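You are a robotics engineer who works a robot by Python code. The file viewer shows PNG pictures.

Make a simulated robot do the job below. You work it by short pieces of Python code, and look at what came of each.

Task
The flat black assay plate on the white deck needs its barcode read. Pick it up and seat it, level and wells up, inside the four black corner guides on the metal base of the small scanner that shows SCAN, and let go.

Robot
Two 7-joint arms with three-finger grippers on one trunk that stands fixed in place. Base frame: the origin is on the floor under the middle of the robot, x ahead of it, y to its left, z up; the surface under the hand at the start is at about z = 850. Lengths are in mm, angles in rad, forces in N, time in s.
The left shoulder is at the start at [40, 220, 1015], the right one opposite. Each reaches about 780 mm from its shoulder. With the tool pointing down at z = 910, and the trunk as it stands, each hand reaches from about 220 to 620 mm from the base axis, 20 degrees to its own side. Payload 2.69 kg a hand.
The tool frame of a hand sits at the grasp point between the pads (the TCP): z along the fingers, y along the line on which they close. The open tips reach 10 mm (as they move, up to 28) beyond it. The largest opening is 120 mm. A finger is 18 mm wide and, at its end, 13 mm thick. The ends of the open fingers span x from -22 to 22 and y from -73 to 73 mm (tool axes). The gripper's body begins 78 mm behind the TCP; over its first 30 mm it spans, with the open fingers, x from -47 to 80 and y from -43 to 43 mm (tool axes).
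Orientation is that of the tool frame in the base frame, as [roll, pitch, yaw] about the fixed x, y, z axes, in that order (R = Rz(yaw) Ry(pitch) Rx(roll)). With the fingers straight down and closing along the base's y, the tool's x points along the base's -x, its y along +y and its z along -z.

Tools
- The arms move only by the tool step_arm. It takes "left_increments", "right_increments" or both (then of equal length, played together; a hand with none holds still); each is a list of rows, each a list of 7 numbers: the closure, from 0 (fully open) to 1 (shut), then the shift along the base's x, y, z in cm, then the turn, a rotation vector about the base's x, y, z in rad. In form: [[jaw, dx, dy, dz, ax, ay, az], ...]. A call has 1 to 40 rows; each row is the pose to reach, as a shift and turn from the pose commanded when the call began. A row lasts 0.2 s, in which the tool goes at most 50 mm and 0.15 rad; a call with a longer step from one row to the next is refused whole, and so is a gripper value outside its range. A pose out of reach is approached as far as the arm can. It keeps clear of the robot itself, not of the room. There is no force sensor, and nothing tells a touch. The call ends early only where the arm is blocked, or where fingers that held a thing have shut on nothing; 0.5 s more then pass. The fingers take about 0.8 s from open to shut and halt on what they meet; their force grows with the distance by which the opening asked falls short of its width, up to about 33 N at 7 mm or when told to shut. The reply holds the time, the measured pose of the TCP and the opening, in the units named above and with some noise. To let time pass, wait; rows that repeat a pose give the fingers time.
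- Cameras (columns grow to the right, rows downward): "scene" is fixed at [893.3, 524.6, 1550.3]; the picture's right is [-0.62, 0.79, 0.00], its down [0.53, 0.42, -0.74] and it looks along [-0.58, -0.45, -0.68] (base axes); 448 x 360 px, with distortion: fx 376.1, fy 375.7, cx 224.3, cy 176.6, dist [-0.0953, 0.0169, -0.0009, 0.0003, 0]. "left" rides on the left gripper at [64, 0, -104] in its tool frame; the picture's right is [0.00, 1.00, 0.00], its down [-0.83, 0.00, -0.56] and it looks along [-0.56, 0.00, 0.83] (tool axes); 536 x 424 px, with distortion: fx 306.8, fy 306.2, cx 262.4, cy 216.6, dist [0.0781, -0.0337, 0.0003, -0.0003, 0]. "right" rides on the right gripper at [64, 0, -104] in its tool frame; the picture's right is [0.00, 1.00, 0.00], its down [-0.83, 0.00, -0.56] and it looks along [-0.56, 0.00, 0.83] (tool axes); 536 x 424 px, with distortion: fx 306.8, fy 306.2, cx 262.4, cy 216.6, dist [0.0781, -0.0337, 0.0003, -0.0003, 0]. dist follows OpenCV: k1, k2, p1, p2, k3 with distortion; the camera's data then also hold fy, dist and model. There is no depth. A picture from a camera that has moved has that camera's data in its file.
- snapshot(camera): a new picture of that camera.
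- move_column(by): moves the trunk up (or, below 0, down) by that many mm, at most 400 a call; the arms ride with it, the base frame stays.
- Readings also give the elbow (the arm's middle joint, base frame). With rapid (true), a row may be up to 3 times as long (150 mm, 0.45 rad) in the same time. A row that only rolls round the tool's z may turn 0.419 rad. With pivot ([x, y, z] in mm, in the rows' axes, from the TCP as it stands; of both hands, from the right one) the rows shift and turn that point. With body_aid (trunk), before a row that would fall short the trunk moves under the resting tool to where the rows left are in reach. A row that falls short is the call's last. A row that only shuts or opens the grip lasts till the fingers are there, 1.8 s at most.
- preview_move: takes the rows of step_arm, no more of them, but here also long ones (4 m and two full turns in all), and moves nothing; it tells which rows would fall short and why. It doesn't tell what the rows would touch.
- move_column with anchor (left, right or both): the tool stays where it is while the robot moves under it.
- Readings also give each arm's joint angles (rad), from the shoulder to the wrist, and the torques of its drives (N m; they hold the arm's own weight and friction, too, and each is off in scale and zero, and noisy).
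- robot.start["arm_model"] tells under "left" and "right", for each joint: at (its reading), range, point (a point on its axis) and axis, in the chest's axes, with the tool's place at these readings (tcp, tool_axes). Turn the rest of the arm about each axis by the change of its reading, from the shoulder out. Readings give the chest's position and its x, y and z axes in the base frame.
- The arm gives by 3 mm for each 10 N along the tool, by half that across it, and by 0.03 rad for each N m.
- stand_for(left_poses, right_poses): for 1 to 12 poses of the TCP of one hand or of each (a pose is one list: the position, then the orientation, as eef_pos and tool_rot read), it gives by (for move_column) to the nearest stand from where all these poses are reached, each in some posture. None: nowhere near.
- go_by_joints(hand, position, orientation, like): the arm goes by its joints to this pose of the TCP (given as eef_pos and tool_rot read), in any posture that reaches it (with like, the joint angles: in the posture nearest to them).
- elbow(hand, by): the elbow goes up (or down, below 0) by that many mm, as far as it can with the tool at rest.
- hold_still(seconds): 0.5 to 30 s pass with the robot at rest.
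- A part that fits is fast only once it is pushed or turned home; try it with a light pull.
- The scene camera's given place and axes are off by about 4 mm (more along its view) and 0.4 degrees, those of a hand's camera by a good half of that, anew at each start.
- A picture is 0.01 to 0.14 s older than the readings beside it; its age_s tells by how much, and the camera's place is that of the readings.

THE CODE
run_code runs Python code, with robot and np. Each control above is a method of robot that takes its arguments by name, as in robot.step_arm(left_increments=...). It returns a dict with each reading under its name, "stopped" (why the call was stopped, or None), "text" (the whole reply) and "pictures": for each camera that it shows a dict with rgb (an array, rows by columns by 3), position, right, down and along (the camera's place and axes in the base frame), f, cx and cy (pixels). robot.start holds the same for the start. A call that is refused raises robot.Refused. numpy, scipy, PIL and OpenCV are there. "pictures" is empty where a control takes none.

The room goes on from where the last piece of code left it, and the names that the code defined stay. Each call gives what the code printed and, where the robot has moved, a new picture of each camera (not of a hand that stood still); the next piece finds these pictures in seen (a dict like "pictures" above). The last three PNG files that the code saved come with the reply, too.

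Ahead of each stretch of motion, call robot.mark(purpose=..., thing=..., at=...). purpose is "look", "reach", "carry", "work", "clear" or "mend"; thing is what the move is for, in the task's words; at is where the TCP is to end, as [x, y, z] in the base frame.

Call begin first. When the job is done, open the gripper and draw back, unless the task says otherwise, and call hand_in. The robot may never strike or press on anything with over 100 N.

Request:
begin()

```text
The code runs in /workdir/runs/start0.
time: 0.0
left_eef_pos: [337.1, 226.1, 1116.5]
left_tool_rot: [3.141, 0.0, -3.142]
left_grip_width: 120.0
left_joint angles: [2.96, 0.735, 1.271, 1.562, -0.813, -1.981, 0.873]
left_joint torques: [8.4, -2.53, 4.92, -3.85, 0.05, -0.09, -0.11]
left_elbow: [168.9, 395.8, 1208.7]
right_eef_pos: [340.9, -43.1, 1088.3]
right_tool_rot: [-3.141, 0.001, 3.14]
right_grip_width: 119.9
right_joint angles: [2.81, 0.29, 1.426, 1.457, 2.389, 1.778, -1.948]
right_joint torques: [12.22, 2.83, 3.21, -2.97, 0.02, -0.01, 0.02]
right_elbow: [228.8, -275.8, 1231.8]
trunk travel left (down, up): [-382.0, 56.0]
chest position: [20.9, -0.2, 1022.3]
chest axes: [[0.9337, 0.0, -0.358], [0.0, 1.0, 0.0], [0.358, 0.0, 0.9337]]
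at 0 s; pictures: scene, right, left
```

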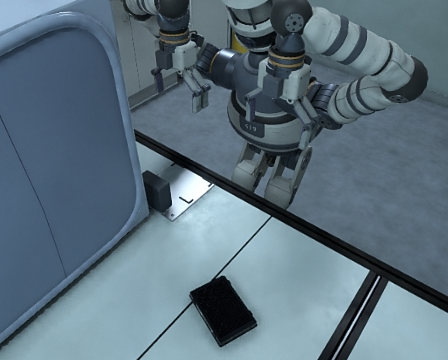

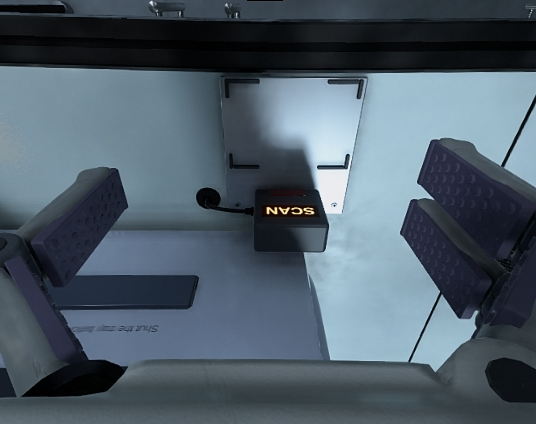

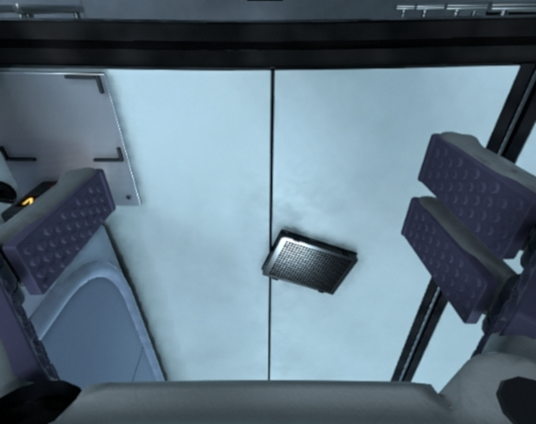

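```python
import cv2, os
from PIL import Image
S=robot.start
print(S.keys())
for k,p in S['pictures'].items():
    print(k,{a:(b if a!='rgb' else b.shape) for a,b in p.items()})
    Image.fromarray(p['rgb']).save(f'start_{k}.raw.bmp')
print(S['arm_model'])
def crop(p,x0,y0,x1,y1,s,name,gamma=1.0):
    im=p['rgb'][y0:y1,x0:x1]
    im=(255*(im/255.)**gamma).astype(np.uint8)
    im=cv2.resize(im,None,fx=s,fy=s,interpolation=cv2.INTER_CUBIC)
    Image.fromarray(im).save(name)
P0=S['pictures']
crop(P0['scene'],0,0,448,360,3,'a.png',0.8)
crop(P0['left'],240,210,380,310,8,'b.png',0.7)
crop(P0['right'],190,55,390,265,5,'c.png',0.8)
```

```text
dict_keys(['stopped', 'text', 'time', 'left_eef_pos', 'left_tool_rot', 'left_grip_width', 'left_joint angles', 'left_joint torques', 'left_elbow', 'right_eef_pos', 'right_tool_rot', 'right_grip_width', 'right_joint angles', 'right_joint torques', 'right_elbow', 'trunk travel left (down, up)', 'chest position', 'chest axes', 'pictures', 'arm_model'])
scene {'position': array([ 893.3,  524.6, 1550.3]), 'right': array([-0.6162,  0.7876,  0.    ]), 'down': array([ 0.5331,  0.4171, -0.736 ]), 'along': array([-0.5797, -0.4536, -0.6769]), 'f': 376.1, 'cx': 224.3, 'cy': 176.6, 'fy': 375.7, 'dist': array([-0.0953,  0.0169, -0.0009,  0.0003,  0.    ]), 'model': 'radial', 'age_s': 0.093, 'rgb': (360, 448, 3)}
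right {'position': array([ 276.6,  -42.7, 1190.8]), 'right': array([-0.0037,  1.    ,  0.001 ]), 'down': array([0.8313, 0.0025, 0.5557]), 'along': array([ 0.5557,  0.0028, -0.8313]), 'f': 306.8, 'cx': 262.4, 'cy': 216.6, 'fy': 306.2, 'dist': array([ 0.0781, -0.0337,  0.0003, -0.0003,  0.    ]), 'model': 'radial', 'age_s': 0.034, 'rgb': (424, 536, 3)}
left {'position': array([ 273.4,  225.4, 1219.9]), 'right': array([ 1.9e-03,  1.0e+00, -4.0e-04]), 'down': array([ 0.8311, -0.0014,  0.5561]), 'along': array([ 0.5561, -0.0013, -0.8311]), 'f': 306.8, 'cx': 262.4, 'cy': 216.6, 'fy': 306.2, 'dist': array([ 0.0781, -0.0337,  0.0003, -0.0003,  0.    ]), 'model': 'radial', 'age_s': 0.039, 'rgb': (424, 536, 3)}
{'left': {'at': [2.96008, 0.73443, 1.2713, 1.5612, -0.81385, -1.98112, 0.87354], 'range': [[-1.15192, 2.96706], [-0.40143, 2.56563], [-2.56563, 2.56563], [0.03491, 2.51327], [-2.86234, 2.86234], [-2.00713, 2.00713], [-3.00197, 3.00197]], 'point': [[20.0, 154.2, 0.0], [20.0, 220.2, 0.0], [31.7, 278.8, 63.8], [70.5, 395.3, 228.9], [109.2, 354.0, 299.6], [183.6, 225.6, 406.3], [203.3, 225.6, 354.9]], 'axis': [[0.0, -1.0, 0.0], [-0.9836, 0.0, 0.1806], [-0.134, -0.6702, -0.73], [0.9041, 0.219, -0.367], [-0.4071, 0.7027, -0.5835], [-0.7154, -0.6425, -0.2746], [-0.3583, 0.0, 0.9336]], 'slides': [False, False, False, False, False, False, False], 'tcp': [262.6, 225.6, 200.5], 'tool_axes': [[-0.9336, -0.0004, -0.3583], [-0.0004, 1.0, -0.0001], [0.3583, 0.0, -0.9336]]}, 'right': {'at': [2.80998, 0.2906, 1.42611, 1.45822, 2.38953, 1.77797, -1.94726], 'range': [[-1.15192, 2.96706], [-0.40143, 2.56563], [-2.56563, 2.56563], [0.03491, 2.51327], [-2.86234, 2.86234], [-2.00713, 2.00713], [-3.00197, 3.00197]], 'point': [[20.0, -154.2, 0.0], [20.0, -220.2, 0.0], [47.3, -245.3, 79.1], [117.3,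 -276.8, 270.0], [147.9, -209.6, 322.5], [195.9, -43.3, 381.2], [215.7, -43.3, 329.9]], 'axis': [[0.0, -1.0, 0.0], [0.9455, 0.0, -0.3257], [0.312, -0.2865, 0.9058], [-0.9221, 0.1382, 0.3613], [0.2623, 0.9098, 0.3215], [-0.8677, 0.3682, -0.334], [0.3593, 0.0001, -0.9332]], 'slides': [False, False, False, False, False, False, False], 'tcp': [275.1, -43.3, 175.6], 'tool_axes': [[-0.9332, 0.0005, -0.3593], [0.0004, 1.0, 0.0003], [0.3593, 0.0001, -0.9332]]}}
at 0 s; pictures: a.png, b.png, c.png
```

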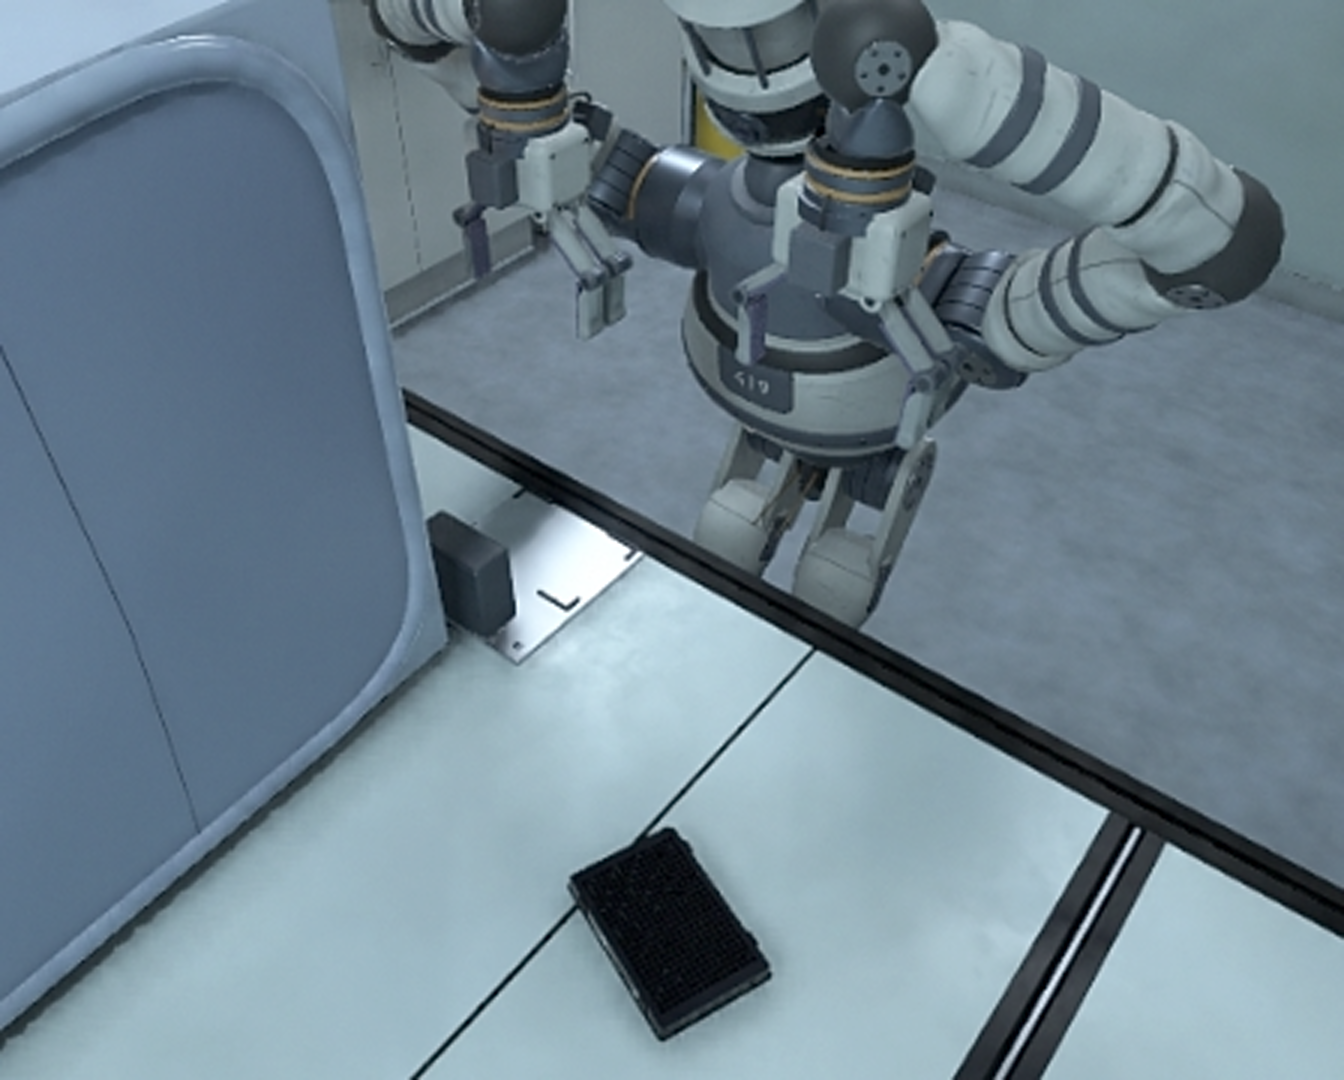

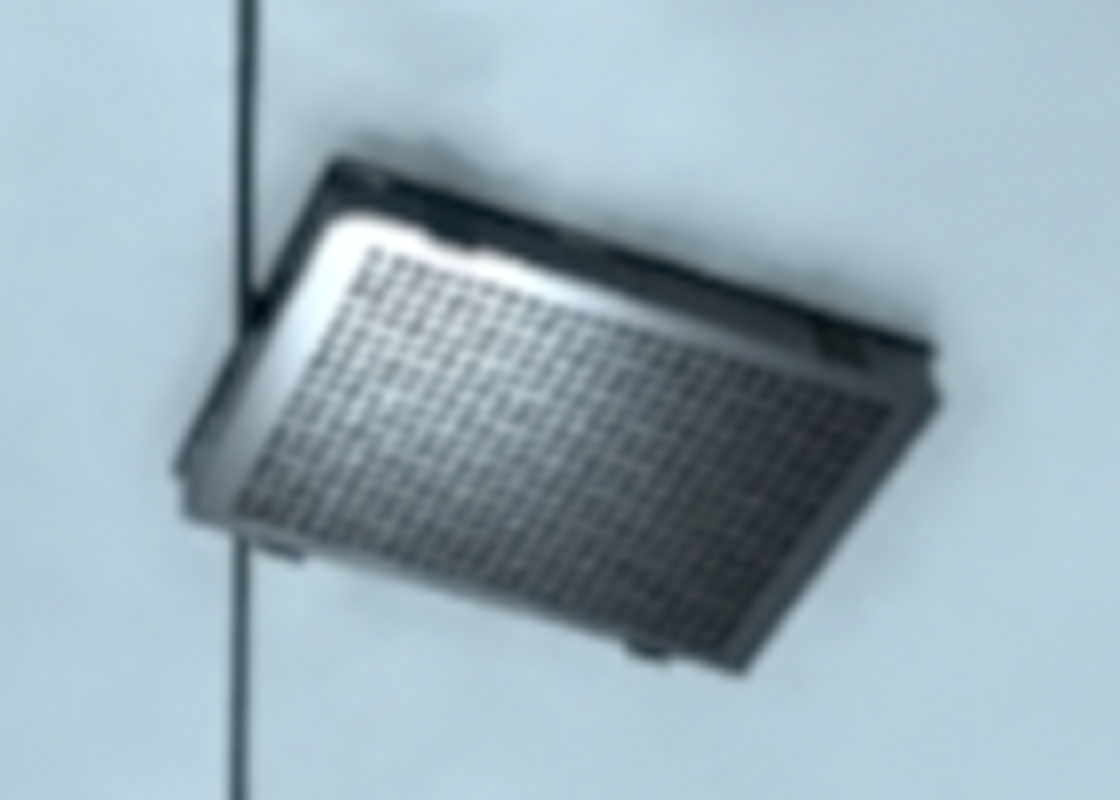

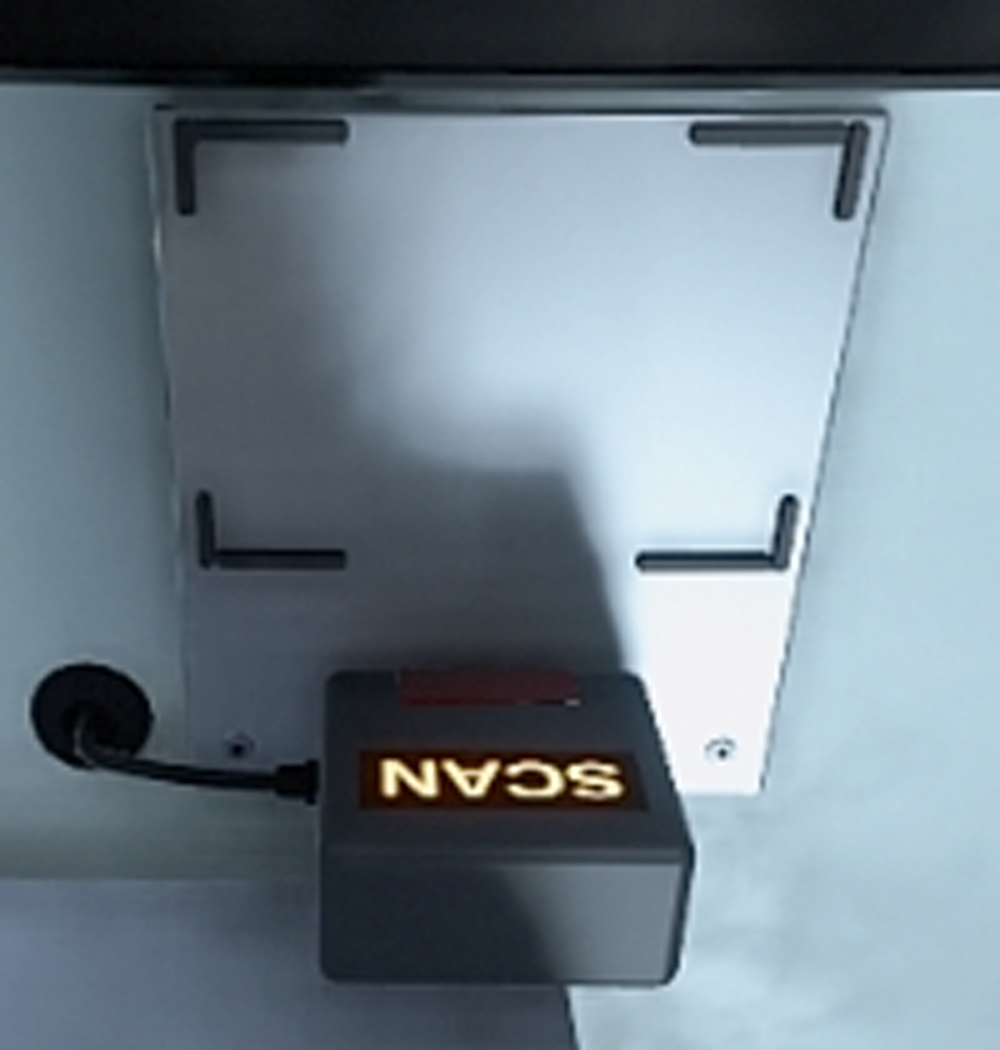

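```python
from scipy.spatial.transform import Rotation as Rot
from scipy.optimize import least_squares
def K(p): return np.array([[p['f'],0,p['cx']],[0,p['fy'],p['cy']],[0,0,1.]])
def RM(p):
    R=np.array([p['right'],p['down'],p['along']]); u,s,vt=np.linalg.svd(R); return u@vt
def ray(p,uv):
    n=cv2.undistortPoints(np.array([[uv]],float),K(p),np.array(p['dist']))[0,0]
    d=RM(p).T@np.array([n[0],n[1],1.]); return np.array(p['position']),d/np.linalg.norm(d)
def onz(p,uv,z):
    o,d=ray(p,uv); return o+d*(z-o[2])/d[2]
def proj(p,X):
    X=np.atleast_2d(X).astype(float); c=(X-np.array(p['position']))@RM(p).T
    return cv2.projectPoints(c,np.zeros(3),np.zeros(3),K(p),np.array(p['dist']))[0][:,0]
def tri(obs):
    A=np.zeros((3,3));b=np.zeros(3)
    for p,uv in obs:
        o,d=ray(p,uv);M=np.eye(3)-np.outer(d,d);A+=M;b+=M@o
    X=np.linalg.solve(A,b)
    return X,[np.round(proj(p,X)[0]-uv,1) for p,uv in obs]
def avg(cam,n=8):
    ps=[robot.snapshot(camera=cam)['pictures'][cam] for i in range(n)]
    q=dict(ps[-1]); q['rgb']=np.mean([p['rgb'].astype(float) for p in ps],0)
    for k in ('position','right','down','along'): q[k]=np.mean([p[k] for p in ps],0)
    return q
A0={c:avg(c) for c in ('scene','left','right')}
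np.set_printoptions(precision=2,suppress=True)
for c in A0: print(c,A0[c]['position'],A0[c]['along'])
crop(A0['scene'],130,150,230,230,11,'a.png',0.8)
crop(A0['scene'],178,265,268,355,11,'b.png',0.5)
crop(A0['left'],0,55,160,225,6,'c.png',0.8)
```

```text
scene [ 893.3  524.6 1550.3] [-0.58 -0.45 -0.68]
left [ 273.4  225.4 1219.9] [ 0.56 -0.   -0.83]
right [ 276.6  -42.7 1190.8] [ 0.56  0.   -0.83]
at 0 s; pictures: a.png, b.png, c.png
```

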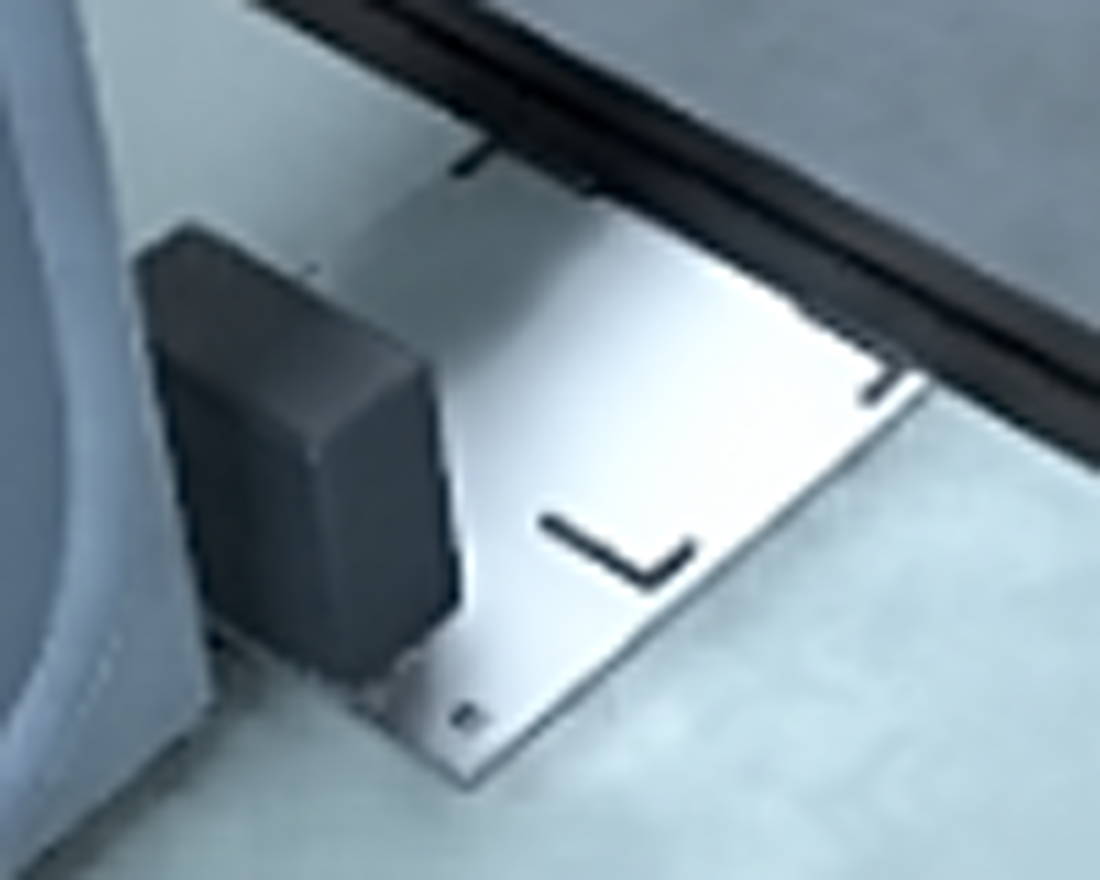

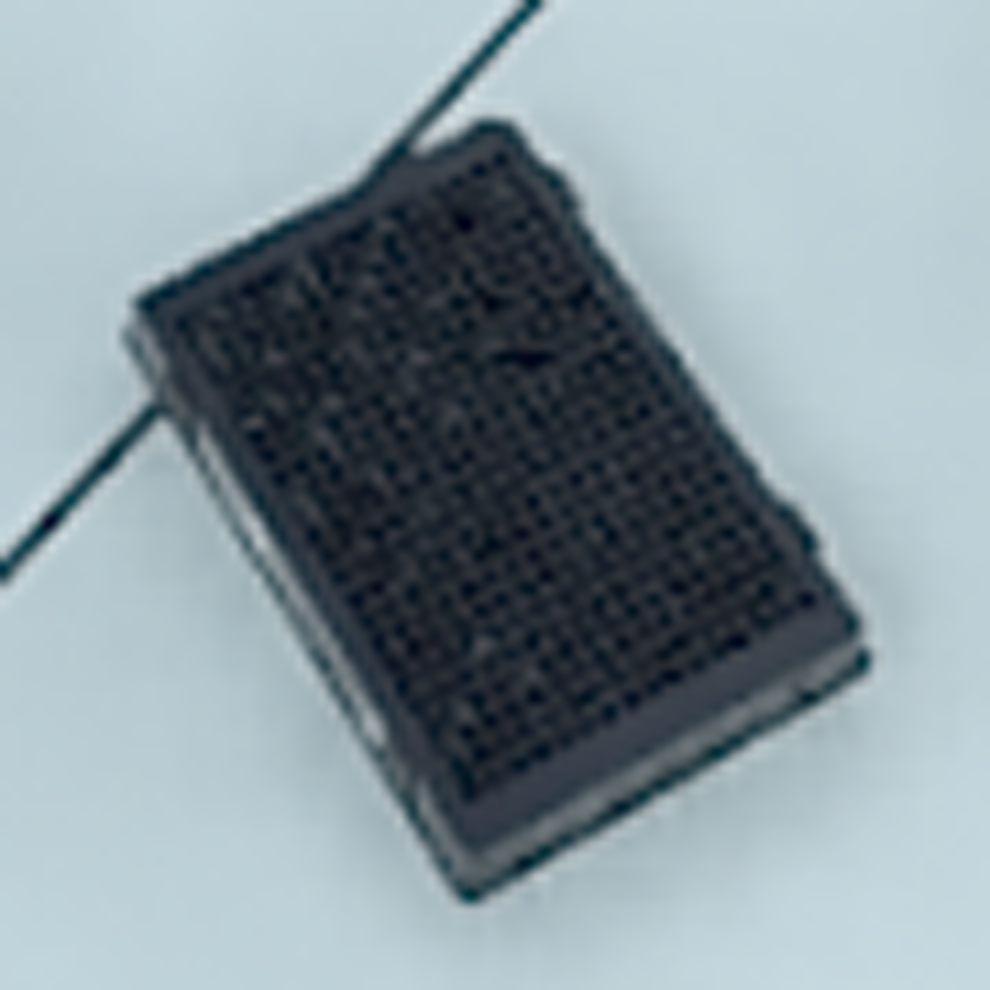

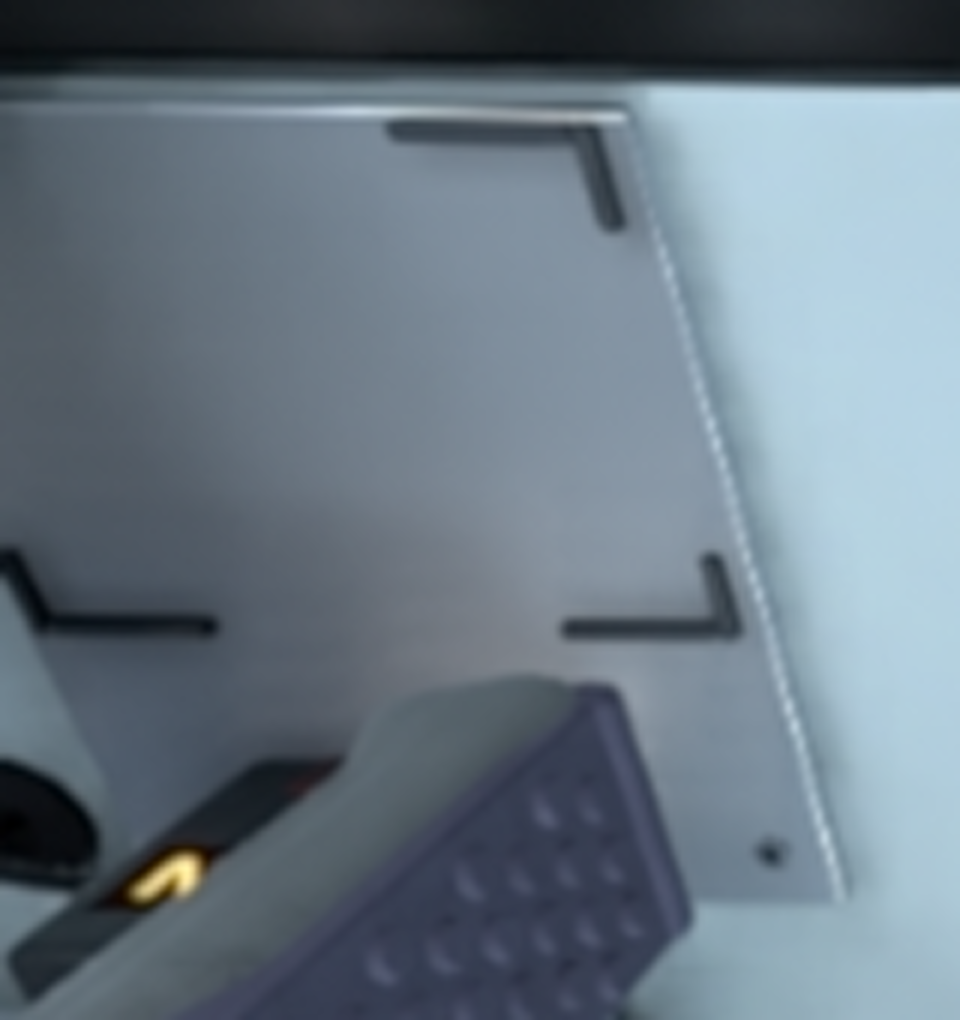

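```python
def C(x0,y0,s): return lambda u,v: np.array([x0+(u+.5)/s-.5,y0+(v+.5)/s-.5])
sc,L,R_=A0['scene'],A0['left'],A0['right']
cs=C(130,150,11); cl=C(0,55,6); cr=C(190,55,5); cp=C(178,265,11); clp=C(240,210,8)
pts={'screw':[(sc,cs(467,717)),(L,cl(771,852)),(R_,cr(721,749))],
'basecorner':[(sc,cs(468,780)),(L,cl(842,901)),(R_,cr(760,794))],
'guideFL':[(sc,cs(648,581)),(L,cl(730,628)),(R_,cr(779,561))],
'guideFLend':[(sc,cs(545,520)),(L,cl(568,628)),(R_,cr(643,562))],
'guideNLend':[(sc,cs(868,400)),(L,cl(613,222)),(R_,cr(845,212))],
'guideNL':[(L,cl(585,132)),(R_,cr(857,132))],
'guideFR':[(L,cl(45,622)),(R_,cr(207,559))],
'scanTop1':[(sc,cs(428,362)),(R_,cr(692,852))],
'scanTop2':[(sc,cs(315,450)),(R_,cr(675,980))],
'scanTop3':[(sc,cs(190,222)),(R_,cr(322,852))],
}
for k,o in pts.items():
    print(k,*tri(o)); 
    if len(o)==3: print('   LR',*tri(o[1:]))
pl={'far -y top':[(sc,cp(137,300)),(L,clp(185,515))],
'far +y top':[(sc,cp(470,850)),(L,clp(742,676))],
'near +y top':[(sc,cp(862,625)),(L,clp(942,400))],
'near +y bot':[(sc,cp(872,662)),(L,clp(937,345))],
'near -y top':[(sc,cp(497,115)),(L,clp(340,208))],
'far -y bot':[(sc,cp(120,338)),(L,clp(172,470))],
}
for k,o in pl.items(): print(k,*tri(o))
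for z in (850,855):
  print(z,[onz(R_,cr(*uv),z) for uv in [(186,130),(857,132),(779,561),(207,559)]])
```

```text
screw [484.28  45.52 855.76] [array([ 1.5, -0.3]), array([1.6, 0.1]), array([-3.3,  1.8])]
   LR [478.49  47.52 863.08] [array([ 0. , -0.9]), array([-0.1,  1. ])]
basecorner [497.7   57.91 855.31] [array([ 1.3, -0.3]), array([1.4, 0.2]), array([-3. ,  1.4])]
   LR [492.18  59.44 862.05] [array([ 0. , -0.7]), array([-0. ,  0.7])]
guideFL [429.9   51.37 858.92] [array([ 1.4, -0.3]), array([1.3, 0.8]), array([-3.4,  1.4])]
   LR [425.73  53.19 865.21] [array([-0. , -0.4]), array([-0. ,  0.4])]
guideFLend [430.15  19.45 859.13] [array([ 1.5, -0.4]), array([1.8, 0.8]), array([-3.6,  1.5])]
   LR [425.4   21.97 866.5 ] [array([-0. , -0.4]), array([-0. ,  0.4])]
guideNLend [352.17  52.16 859.38] [array([ 1.3, -0.6]), array([2.1, 1.8]), array([-3.8,  1.1])]
   LR [349.27  53.72 866.25] [array([0.1, 0.4]), array([ 0.1, -0.4])]
guideNL [334.77  53.33 866.  ] [array([0.1, 0.4]), array([ 0.1, -0.4])]
guideFR [424.58 -77.67 867.39] [array([-0.1, -0.5]), array([-0. ,  0.5])]
scanTop1 [461.75  22.66 933.4 ] [array([1.6, 0.3]), array([-3.1,  2.3])]
scanTop2 [496.27  23.04 933.29] [array([1.7, 0.4]), array([-3. ,  2.3])]
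scanTop3 [462.27 -53.   932.46] [array([1.2, 0.4]), array([-2.4,  2. ])]
far -y top [621.96 224.4  863.94] [array([0.3, 0.2]), array([-0.4,  0.2])]
far +y top [665.91 338.98 865.68] [array([0.8, 0.2]), array([-0.8,  0.3])]
near +y top [591.43 367.75 864.25] [array([1. , 0.2]), array([-1.2,  0.4])]
near +y bot [589.84 370.02 850.14] [array([1. , 0.2]), array([-1.3,  0.4])]
near -y top [547.7  252.01 861.38] [array([0.8, 0.3]), array([-1.1,  0.5])]
far -y bot [624.06 221.29 849.18] [array([0.5, 0.3]), array([-0.7,  0.3])]
850 [array([337.51, -78.4 , 850.  ]), array([338.02,  58.07, 850.  ]), array([432.21,  57.63, 850.  ]), array([431.86, -79.51, 850.  ])]
855 [array([336.61, -77.87, 855.  ]), array([337.12,  56.59, 855.  ]), array([429.93,  56.16, 855.  ]), array([429.58, -78.97, 855.  ])]
at 0 s; pictures: none, as the robot has not moved
```

```python
def edge_v(p,u,v0,v1):
    g=p['rgb'].astype(float).mean(2)[v0:v1,u-1:u+2].mean(1); d=np.abs(np.diff(g)); i=d.argmax()
    w=d[max(i-1,0):i+2]; return v0+.5+(np.arange(max(i-1,0),i+2)[:len(w)]*w).sum()/w.sum()
for z in (850,860,870,880,890):
    print(z,'R',[onz(R_,(u,edge_v(R_,u,60,76)),z)[:2] for u in (150,400,480)],'L',[onz(L,(u,edge_v(L,u,60,76)),z)[:2] for u in (130,230,400)],
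      'S',[onz(sc,(u,edge_v(sc,u,a,b)),z)[:2] for u,a,b in ((225,187,196),(300,228,240))])
print('instr corner bottom',onz(sc,cs(212,700),850),onz(R_,(120,230),850))
print('instr edge',tri([(sc,(331/3,2/3)),(R_,(327,358))]))
for z in (900,1000,1100,1200,1300): print(z,onz(sc,(331/3,2/3),z),onz(R_,(327,358),z))
def rpy(yaw_deg): return [np.pi,0,np.pi+np.radians(yaw_deg)]
for a,b in ((69,90),(-111,-90)):
    try:
        r=robot.stand_for(left_poses=[[607,296,872]+rpy(a),[607,296,940]+rpy(a),[383,-12,940]+rpy(b),[383,-12,876]+rpy(b)]); print(a,r['text'])
    except Exception as e: print(e)
    r=robot.preview_move(left_increments=[[0.1,27,7,-17,0,0,np.radians(a)],[0.1,27,7,-24.4,0,0,np.radians(a)]]); print(r['text'])
crop(A0['left'],0,0,536,424,2,'a.png',0.6)
crop(A0['right'],0,0,536,424,2,'b.png',0.6)
crop(A0['scene'],140,10,330,160,6,'c.png',0.7)
```

```text
850 R [array([ 329.34, -154.  ]), array([330.68,  95.1 ]), array([330.95, 172.8 ])] L [array([328.9,  82.8]), array([329.14, 190.01]), array([328.51, 372.89])] S [array([334.55,  89.77]), array([335.14, 317.13])]
860 R [array([ 327.79, -150.74]), array([329.09,  91.06]), array([329.35, 166.48])] L [array([327.4 ,  86.65]), array([327.63, 190.97]), array([327.02, 368.9 ])] S [array([342.53,  95.98]), array([343.11, 320.1 ])]
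870 R [array([ 326.24, -147.47]), array([327.5 ,  87.02]), array([327.76, 160.15])] L [array([325.9 ,  90.51]), array([326.13, 191.92]), array([325.53, 364.92])] S [array([350.51, 102.19]), array([351.08, 323.06])]
880 R [array([ 324.69, -144.2 ]), array([325.92,  82.97]), array([326.16, 153.83])] L [array([324.4 ,  94.36]), array([324.62, 192.88]), array([324.04, 360.93])] S [array([358.48, 108.4 ]), array([359.05, 326.02])]
890 R [array([ 323.15, -140.94]), array([324.33,  78.93]), array([324.57, 147.51])] L [array([322.9 ,  98.22]), array([323.11, 193.84]), array([322.55, 356.94])] S [array([366.46, 114.61]), array([367.02, 328.98])]
instr corner bottom [516.31  -9.86 850.  ] [ 526.84 -234.28  850.  ]
instr edge (array([ 350.25,  -98.98, 1241.77]), [array([42.3, 28.3]), array([-6.91e+09,  1.09e+10])])
900 [ -407.09 -1292.78   900.  ] [744.83  63.28 900.  ]
1000 [ -207.12 -1013.31  1000.  ] [ 583.81   26.83 1000.  ]
1100 [  -7.15 -733.84 1100.  ] [ 422.8    -9.61 1100.  ]
1200 [ 192.81 -454.38 1200.  ] [ 261.79  -46.05 1200.  ]
1300 [ 392.78 -174.91 1300.  ] [ 100.77  -82.5  1300.  ]
69 by: None
left hand would fall short: row 1, 2 (row 1: the arm is stretched; short by 44.0 mm and 0.175 rad; no clear posture reaches the last pose from here; it does with the tool turned by [0.105, -0.244, 0.0] rad about the base axes; with body_aid the robot looks for a place from which the rows are in reach)
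-111 by: None
left hand would fall short: row 1, 2 (row 1: the arm is stretched; short by 43.0 mm and 0.262 rad; no clear posture reaches the last pose from here; it does with the tool turned by [0.105, -0.244, 0.0] rad about the base axes; with body_aid the robot looks for a place from which the rows are in reach)
at 0 s; pictures: scene, a.png, b.png, c.png
```

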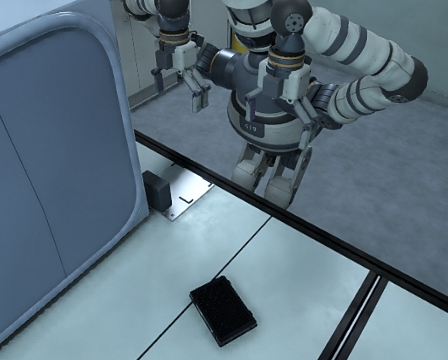

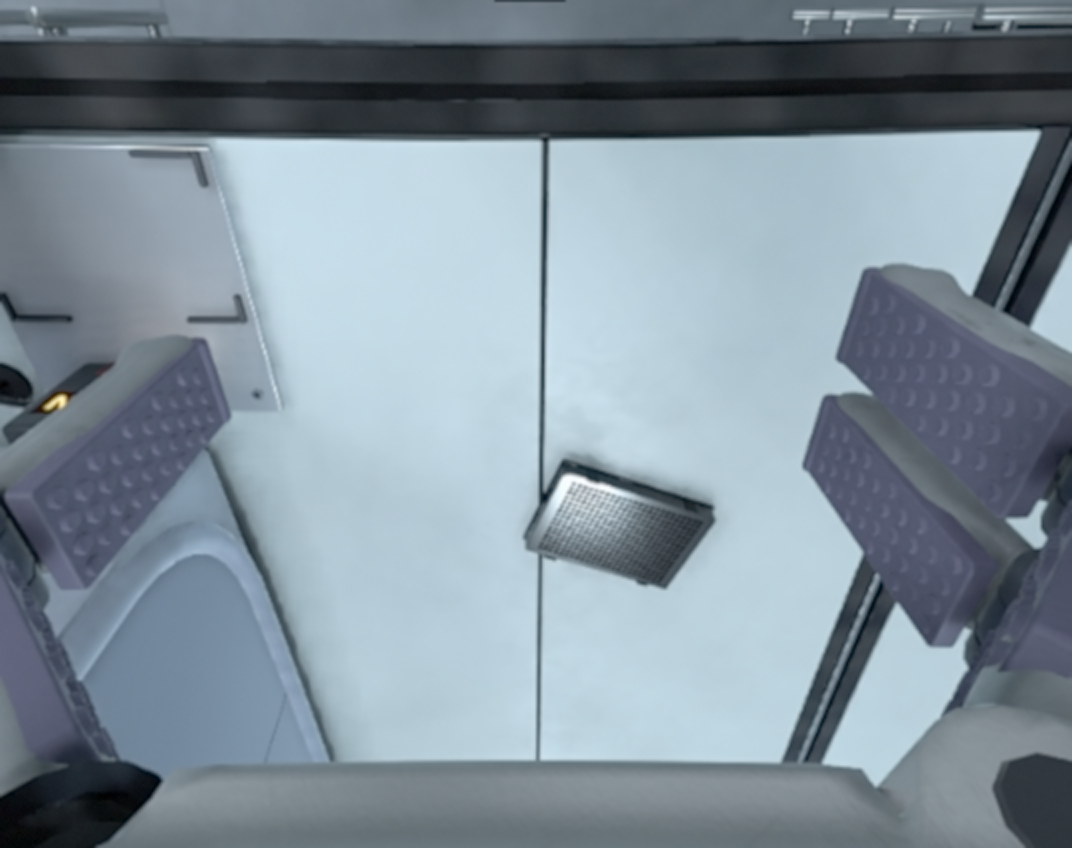

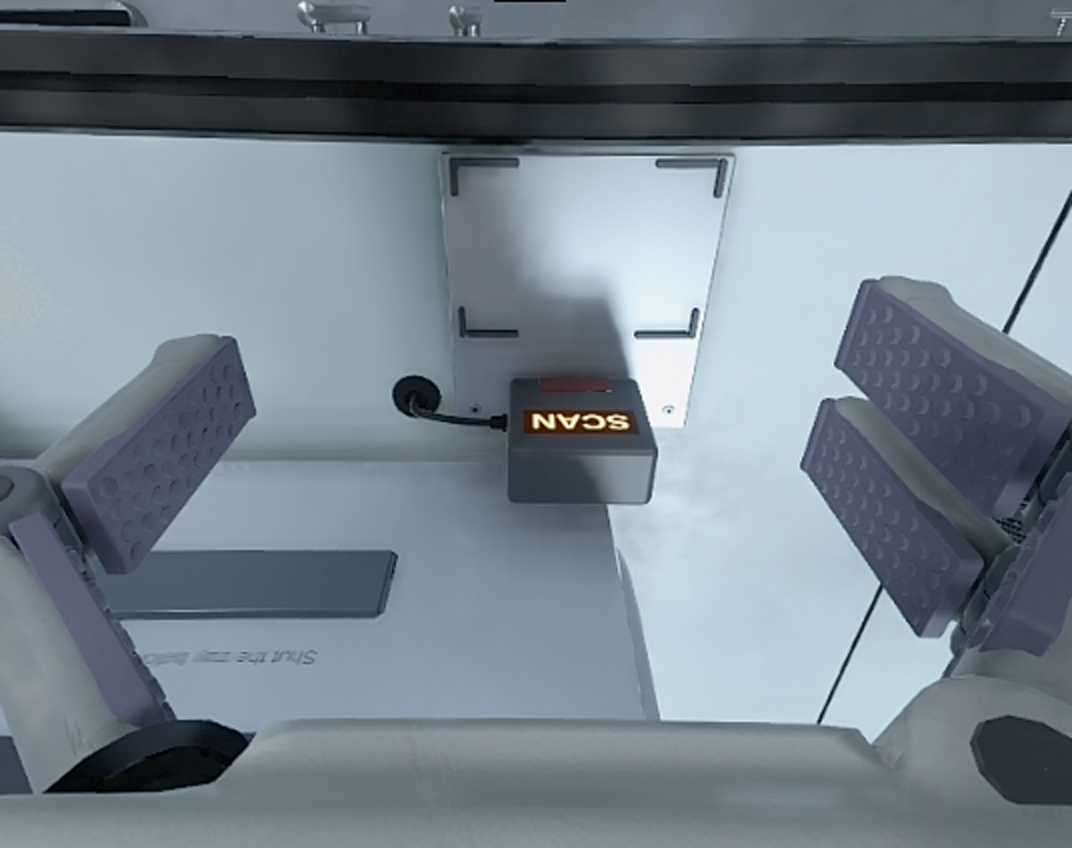

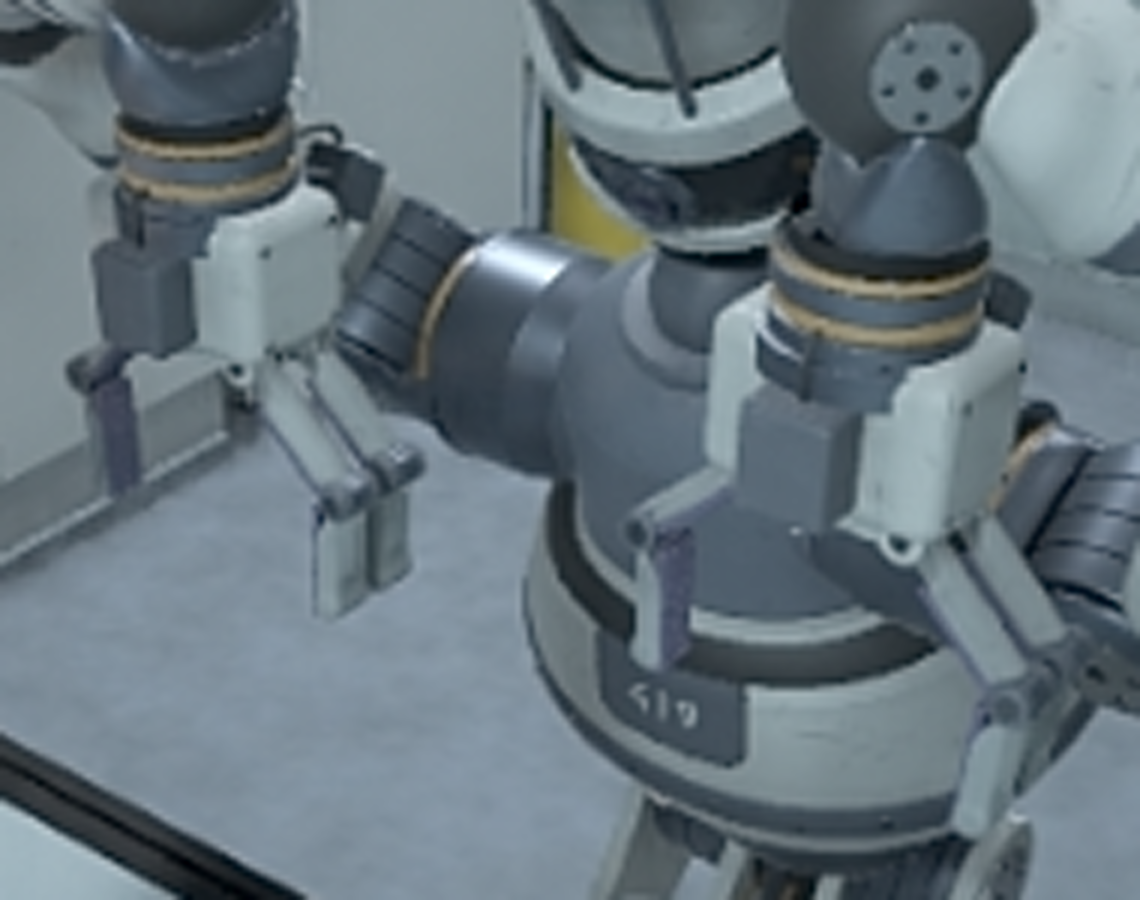

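```python
for a,b in ((69,90),(-111,-90)):
    for nm,ps in (('grasp',[[607,296,872]+rpy(a)]),('g900',[[607,296,900]+rpy(a)]),('g940',[[607,296,940]+rpy(a)]),('g+900',[[607,296,872]+rpy(a),[607,296,900]+rpy(a)]),('place',[[383,-12,876]+rpy(b)]),('p940',[[383,-12,940]+rpy(b)]),('both',[[607,296,872]+rpy(a),[383,-12,876]+rpy(b)])):
        print(a,nm,robot.stand_for(left_poses=ps)['text'])
print(np.round(L['rgb'].mean(2)[12:76,228:233].mean(1)))
print(np.round(sc['rgb'].mean(2)[210:240,300]))
```

```text
69 grasp by: None
69 g900 by: None
69 g940 by: None
69 g+900 by: None
69 place by: None
69 p940 by: None
69 both by: None
-111 grasp by: None
-111 g900 by: None
-111 g940 by: None
-111 g+900 by: None
-111 place by: None
-111 p940 by: None
-111 both by: None
[ 78.  78.  78.  78.  78.  78.  78.  74.  61.  43.  20.   8.  10.  14.
  14.  14.  14.  14.  14.  14.  14.  14.  15.  14.  15.  15.  15.  16.
  15.  11.   6.   5.   5.   6.   6.   6.   6.  12.  23.  18.  15.  15.
  15.  15.  15.  15.  15.  15.  15.  15.  15.  15.  15.  13.  12.  26.
  39.  48. 111. 182. 195. 191. 191. 190.]
[106. 105. 104. 105. 104. 106. 110.  86.  24.  11.  14.  15.  11.   2.
   3.  16.  21.  20.  20.  17.  12.  32. 117. 152. 147. 147. 148. 149.
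 149. 149.]
at 0 s; pictures: scene
```

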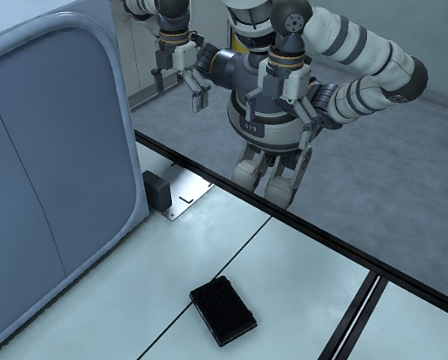

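```python
print(robot.stand_for(left_poses=[list(S['left_eef_pos'])+list(S['left_tool_rot'])]))
for p in ([450,200,910],[500,250,872],[550,270,872],[580,290,872],[383,100,876],[383,-12,876]):
    print(p,[robot.stand_for(left_poses=[p+rpy(a)])['text'] for a in (0,69,90,-90)])
for b in (90,-90):
    print(robot.preview_move(left_increments=[[0.1,4.6,-23.8,-17,0,0,np.radians(b)],[0.1,4.6,-23.8,-24,0,0,np.radians(b)]],right_increments=[[0,0,-22,0,0,0,0]]*2)['text'])
for z in (840,850,860): print(z,[onz(L,(230,v),z)[0] for v in (20.7,41.3,49,66.7,70)],[onz(sc,(300,v),z)[0] for v in (217.4,222.2,224.6,231.6)])
```

```text
{'stopped': None, 'text': 'by: 0.0', 'by': 0.0, 'pictures': {}}
[450, 200, 910] ['by: 0.0', 'by: 0.0', 'by: 0.0', 'by: 0.0']
[500, 250, 872] ['by: 0.0', 'by: 0.0', 'by: 0.0', 'by: 0.0']
[550, 270, 872] ['by: 0.0', 'by: 0.0', 'by: 0.0', 'by: 0.0']
[580, 290, 872] ['by: None', 'by: None', 'by: None', 'by: None']
[383, 100, 876] ['by: 0.0', 'by: 0.0', 'by: 0.0', 'by: 0.0']
[383, -12, 876] ['by: None', 'by: None', 'by: None', 'by: None']
every row is in reach
every row is in reach
840 [np.float64(285.43677146798075), np.float64(303.33646887939614), np.float64(310.3542028729534), np.float64(327.2214276028104), np.float64(330.48571485538724)] [np.float64(287.2569797164133), np.float64(301.0776455442616), np.float64(307.86406195802374), np.float64(327.20387289876635)]
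850 [np.float64(285.1199309450015), np.float64(302.5484596959427), np.float64(309.38146786708467), np.float64(325.8047014221626), np.float64(328.98306376680114)] [np.float64(295.7891917434946), np.float64(309.4152825209719), np.float64(316.10615597522735), np.float64(335.17369025905407)]
860 [np.float64(284.80309042202225), np.float64(301.76045051248923), np.float64(308.4087328612159), np.float64(324.3879752415148), np.float64(327.480412678215)] [np.float64(304.321403770576), np.float64(317.75291949768234), np.float64(324.3482499924311), np.float64(343.1435076193418)]
at 0 s; pictures: scene
```

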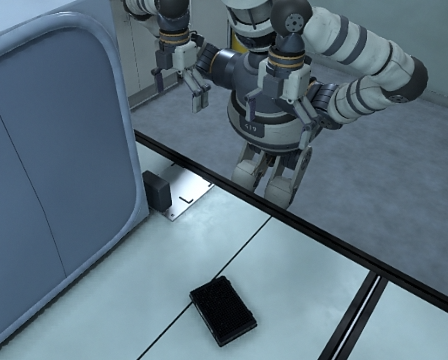

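```python
AM=S['arm_model']
def fk(q,hand='left',rd=S,allp=False):
    m=AM[hand]; Rm=np.eye(3); t=np.zeros(3); pts=[]
    for i in range(7):
        a=np.array(m['axis'][i]);a/=np.linalg.norm(a);p=np.array(m['point'][i])
        pts.append(Rm@p+t)
        Ri=Rot.from_rotvec(a*(q[i]-m['at'][i])).as_matrix()
        t=Rm@(p-Ri@p)+t; Rm=Rm@Ri
    Cc=np.array(rd['chest axes']).T; c=np.array(rd['chest position'])
    P=Cc@(Rm@np.array(m['tcp'])+t)+c; T=Cc@Rm@np.array(m['tool_axes']).T
    return (P,T,np.array([Cc@p+c for p in pts])) if allp else (P,T)
q0=np.array(S['left_joint angles'])
print(fk(q0,allp=True))
for e in (0.035,0.1,0.2,0.3,0.4,0.5,0.7,1.0):
    q=q0.copy();q[3]=e;pp=fk(q,allp=True)[2];print(e,np.linalg.norm(pp[5]-pp[1]))
import time
t0=time.time()
for z in (500,600,700,750,800,850,872,900,950):
    print(z,[(x,robot.stand_for(left_poses=[[x,220,z]+rpy(69)])['by']) for x in (560,570,580,590,600,620,660)])
print(time.time()-t0)
```

```text
(array([ 337.67,  225.42, 1115.28]), array([[-1.,  0., -0.],
       [ 0.,  1., -0.],
       [ 0., -0., -1.]]), array([[  39.57,  154.  , 1015.14],
       [  39.57,  220.  , 1015.14],
       [  73.33,  278.64, 1070.49],
       [ 168.64,  395.24, 1210.68],
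       [ 230.11,  353.92, 1262.81],
       [ 337.8 ,  225.5 , 1335.72],
       [ 337.74,  225.48, 1280.68]]))
0.035 560.9183151778016
0.1 562.1446558363701
0.2 562.8735834858719
0.3 562.1978394521415
0.4 560.1191277928267
0.5 556.6426756361352
0.7 545.5349903152191
1.0 518.7216060020022
500 [(560, -300.0), (570, -300.0), (580, -300.0), (590, -300.0), (600, -300.0), (620, -300.0), (660, None)]
600 [(560, -300.0), (570, -300.0), (580, -300.0), (590, -300.0), (600, -300.0), (620, -300.0), (660, None)]
700 [(560, -200.0), (570, -200.0), (580, -200.0), (590, -200.0), (600, -200.0), (620, None), (660, None)]
750 [(560, -100.0), (570, -100.0), (580, -100.0), (590, -100.0), (600, None), (620, None), (660, None)]
800 [(560, -100.0), (570, -100.0), (580, -100.0), (590, None), (600, None), (620, None), (660, None)]
850 [(560, 0.0), (570, 0.0), (580, None), (590, None), (600, None), (620, None), (660, None)]
872 [(560, 0.0), (570, None), (580, None), (590, None), (600, None), (620, None), (660, None)]
900 [(560, 0.0), (570, None), (580, None), (590, None), (600, None), (620, None), (660, None)]
950 [(560, None), (570, None), (580, None), (590, None), (600, None), (620, None), (660, None)]
7.201188564300537
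at 0 s; pictures: scene
```

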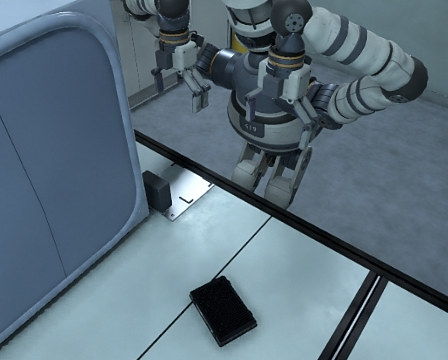

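```python
def Rtool(rd,h='left'): return Rot.from_euler('xyz',rd[h+'_tool_rot'])
Rdown=Rot.from_euler('xyz',[np.pi,0,np.pi])
def Rg(yaw,tilt):  # tilt>0: wrist leans to the tool's +x (camera) side
    return Rot.from_euler('z',yaw,degrees=True)*Rdown*Rot.from_euler('y',-tilt,degrees=True)
print(Rg(69,10).as_matrix())
pL=np.array(S['left_eef_pos']);RL=Rtool(S)
def row(j,p,Rr,p0,R0): return [j,*((np.array(p)-p0)/10),*((Rr*R0.inv()).as_rotvec())]
pc=np.array([607,296,872.]);ul=np.array([.358,.934,0])
for yaw,sg in ((69,1),(-111,-1)):
  for s,t in ((0,12),(10,6),(10,8),(10,10),(10,12),(10,15),(15,8),(20,8),(20,12),(20,16)):
    g=pc-s*ul; Rr=Rg(yaw,sg*t)
    r=robot.preview_move(left_increments=[row(.1,g-40*ul+[0,0,50],Rr,pL,RL),row(.1,g,Rr,pL,RL)])
    w=g-220.4*Rr.as_matrix()[:,2]
    print(yaw,s,t,round(np.linalg.norm(w-[39.6,220,1015.1]),1),r['text'][:150])
```

```text
[[-0.35 -0.93  0.06]
 [-0.92  0.36  0.16]
 [-0.17  0.   -0.98]]
69 0 12 556.7 every row is in reach
69 10 6 562.6 every row is in reach
69 10 8 559.2 every row is in reach
69 10 10 555.9 every row is in reach
69 10 12 552.7 every row is in reach
69 10 15 548.0 every row is in reach
69 15 8 557.1 every row is in reach
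69 20 8 555.1 every row is in reach
69 20 12 548.8 every row is in reach
69 20 16 542.8 every row is in reach
-111 0 12 556.7 every row is in reach
-111 10 6 562.6 every row is in reach
-111 10 8 559.2 every row is in reach
-111 10 10 555.9 every row is in reach
-111 10 12 552.7 every row is in reach
-111 10 15 548.0 every row is in reach
-111 15 8 557.1 every row is in reach
-111 20 8 555.1 every row is in reach
-111 20 12 548.8 every row is in reach
-111 20 16 542.8 every row is in reach
at 0 s; pictures: scene
```

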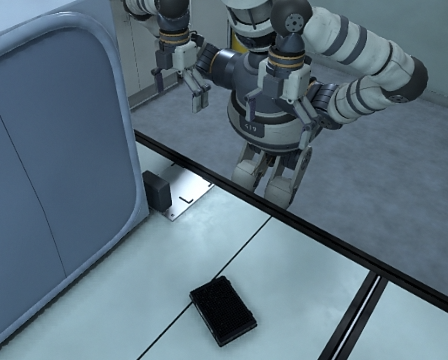

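```python
def tool2base(rd,X,h='left'): return np.array(rd[h+'_eef_pos'])+Rtool(rd,h).apply(X)
def overlay(p,box,s,name,polys=(),pts=(),gamma=0.7):
    x0,y0,x1,y1=box
    im=(255*(p['rgb'][y0:y1,x0:x1]/255.)**gamma).astype(np.uint8)
    im=cv2.resize(im,None,fx=s,fy=s,interpolation=cv2.INTER_CUBIC)
    f=lambda X:((proj(p,X)-[x0,y0]+.5)*s-.5)
    cols=[(255,0,0),(0,255,0),(255,255,0),(255,0,255),(0,255,255)]
    for i,P in enumerate(polys):
        P=np.array(P,float);Q=np.vstack([np.linspace(P[k],P[(k+1)%len(P)],12) for k in range(len(P))])
        cv2.polylines(im,[np.round(f(Q)*16).astype(np.int32)],False,cols[i%5],1,cv2.LINE_AA,4)
    for X in pts: cv2.circle(im,tuple(int(v) for v in np.round(f(X)[0])),4,(255,0,0),1)
    Image.fromarray(im).save(name)
def pads(w,zt): return [[[a,y,zt],[b,y,zt],[b,y,zt-40],[a,y,zt-40]] for a,b,y in ((-9,9,-w/2),(4,22,w/2),(-22,-4,w/2))]
print(Rtool(S).inv().apply(L['position']-pL), Rtool(S).inv().apply(RM(L)))
overlay(L,(0,140,150,310),6,'a.png',[tool2base(S,P) for P in pads(120,10)])
overlay(L,(386,120,536,330),5,'b.png',[tool2base(S,P) for P in pads(120,10)])
def rect(c,ang,z,a=127.76,b=85.48):
    u=np.array([np.sin(ang),np.cos(ang),0]);v=np.array([np.cos(ang),-np.sin(ang),0]);c=np.array([c[0],c[1],z])
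    return np.array([c+i*a/2*u+j*b/2*v for i,j in ((-1,-1),(1,-1),(1,1),(-1,1))])
overlay(L,(240,210,380,310),8,'c.png',[rect((607,295),np.radians(21),850),rect((607,295),np.radians(21),864.4,124,82)])
```

```text
[  63.7    -0.66 -103.4 ] [[-0.    1.    0.  ]
 [-0.83 -0.   -0.56]
 [-0.56 -0.    0.83]]
at 0 s; pictures: a.png, b.png, c.png
```

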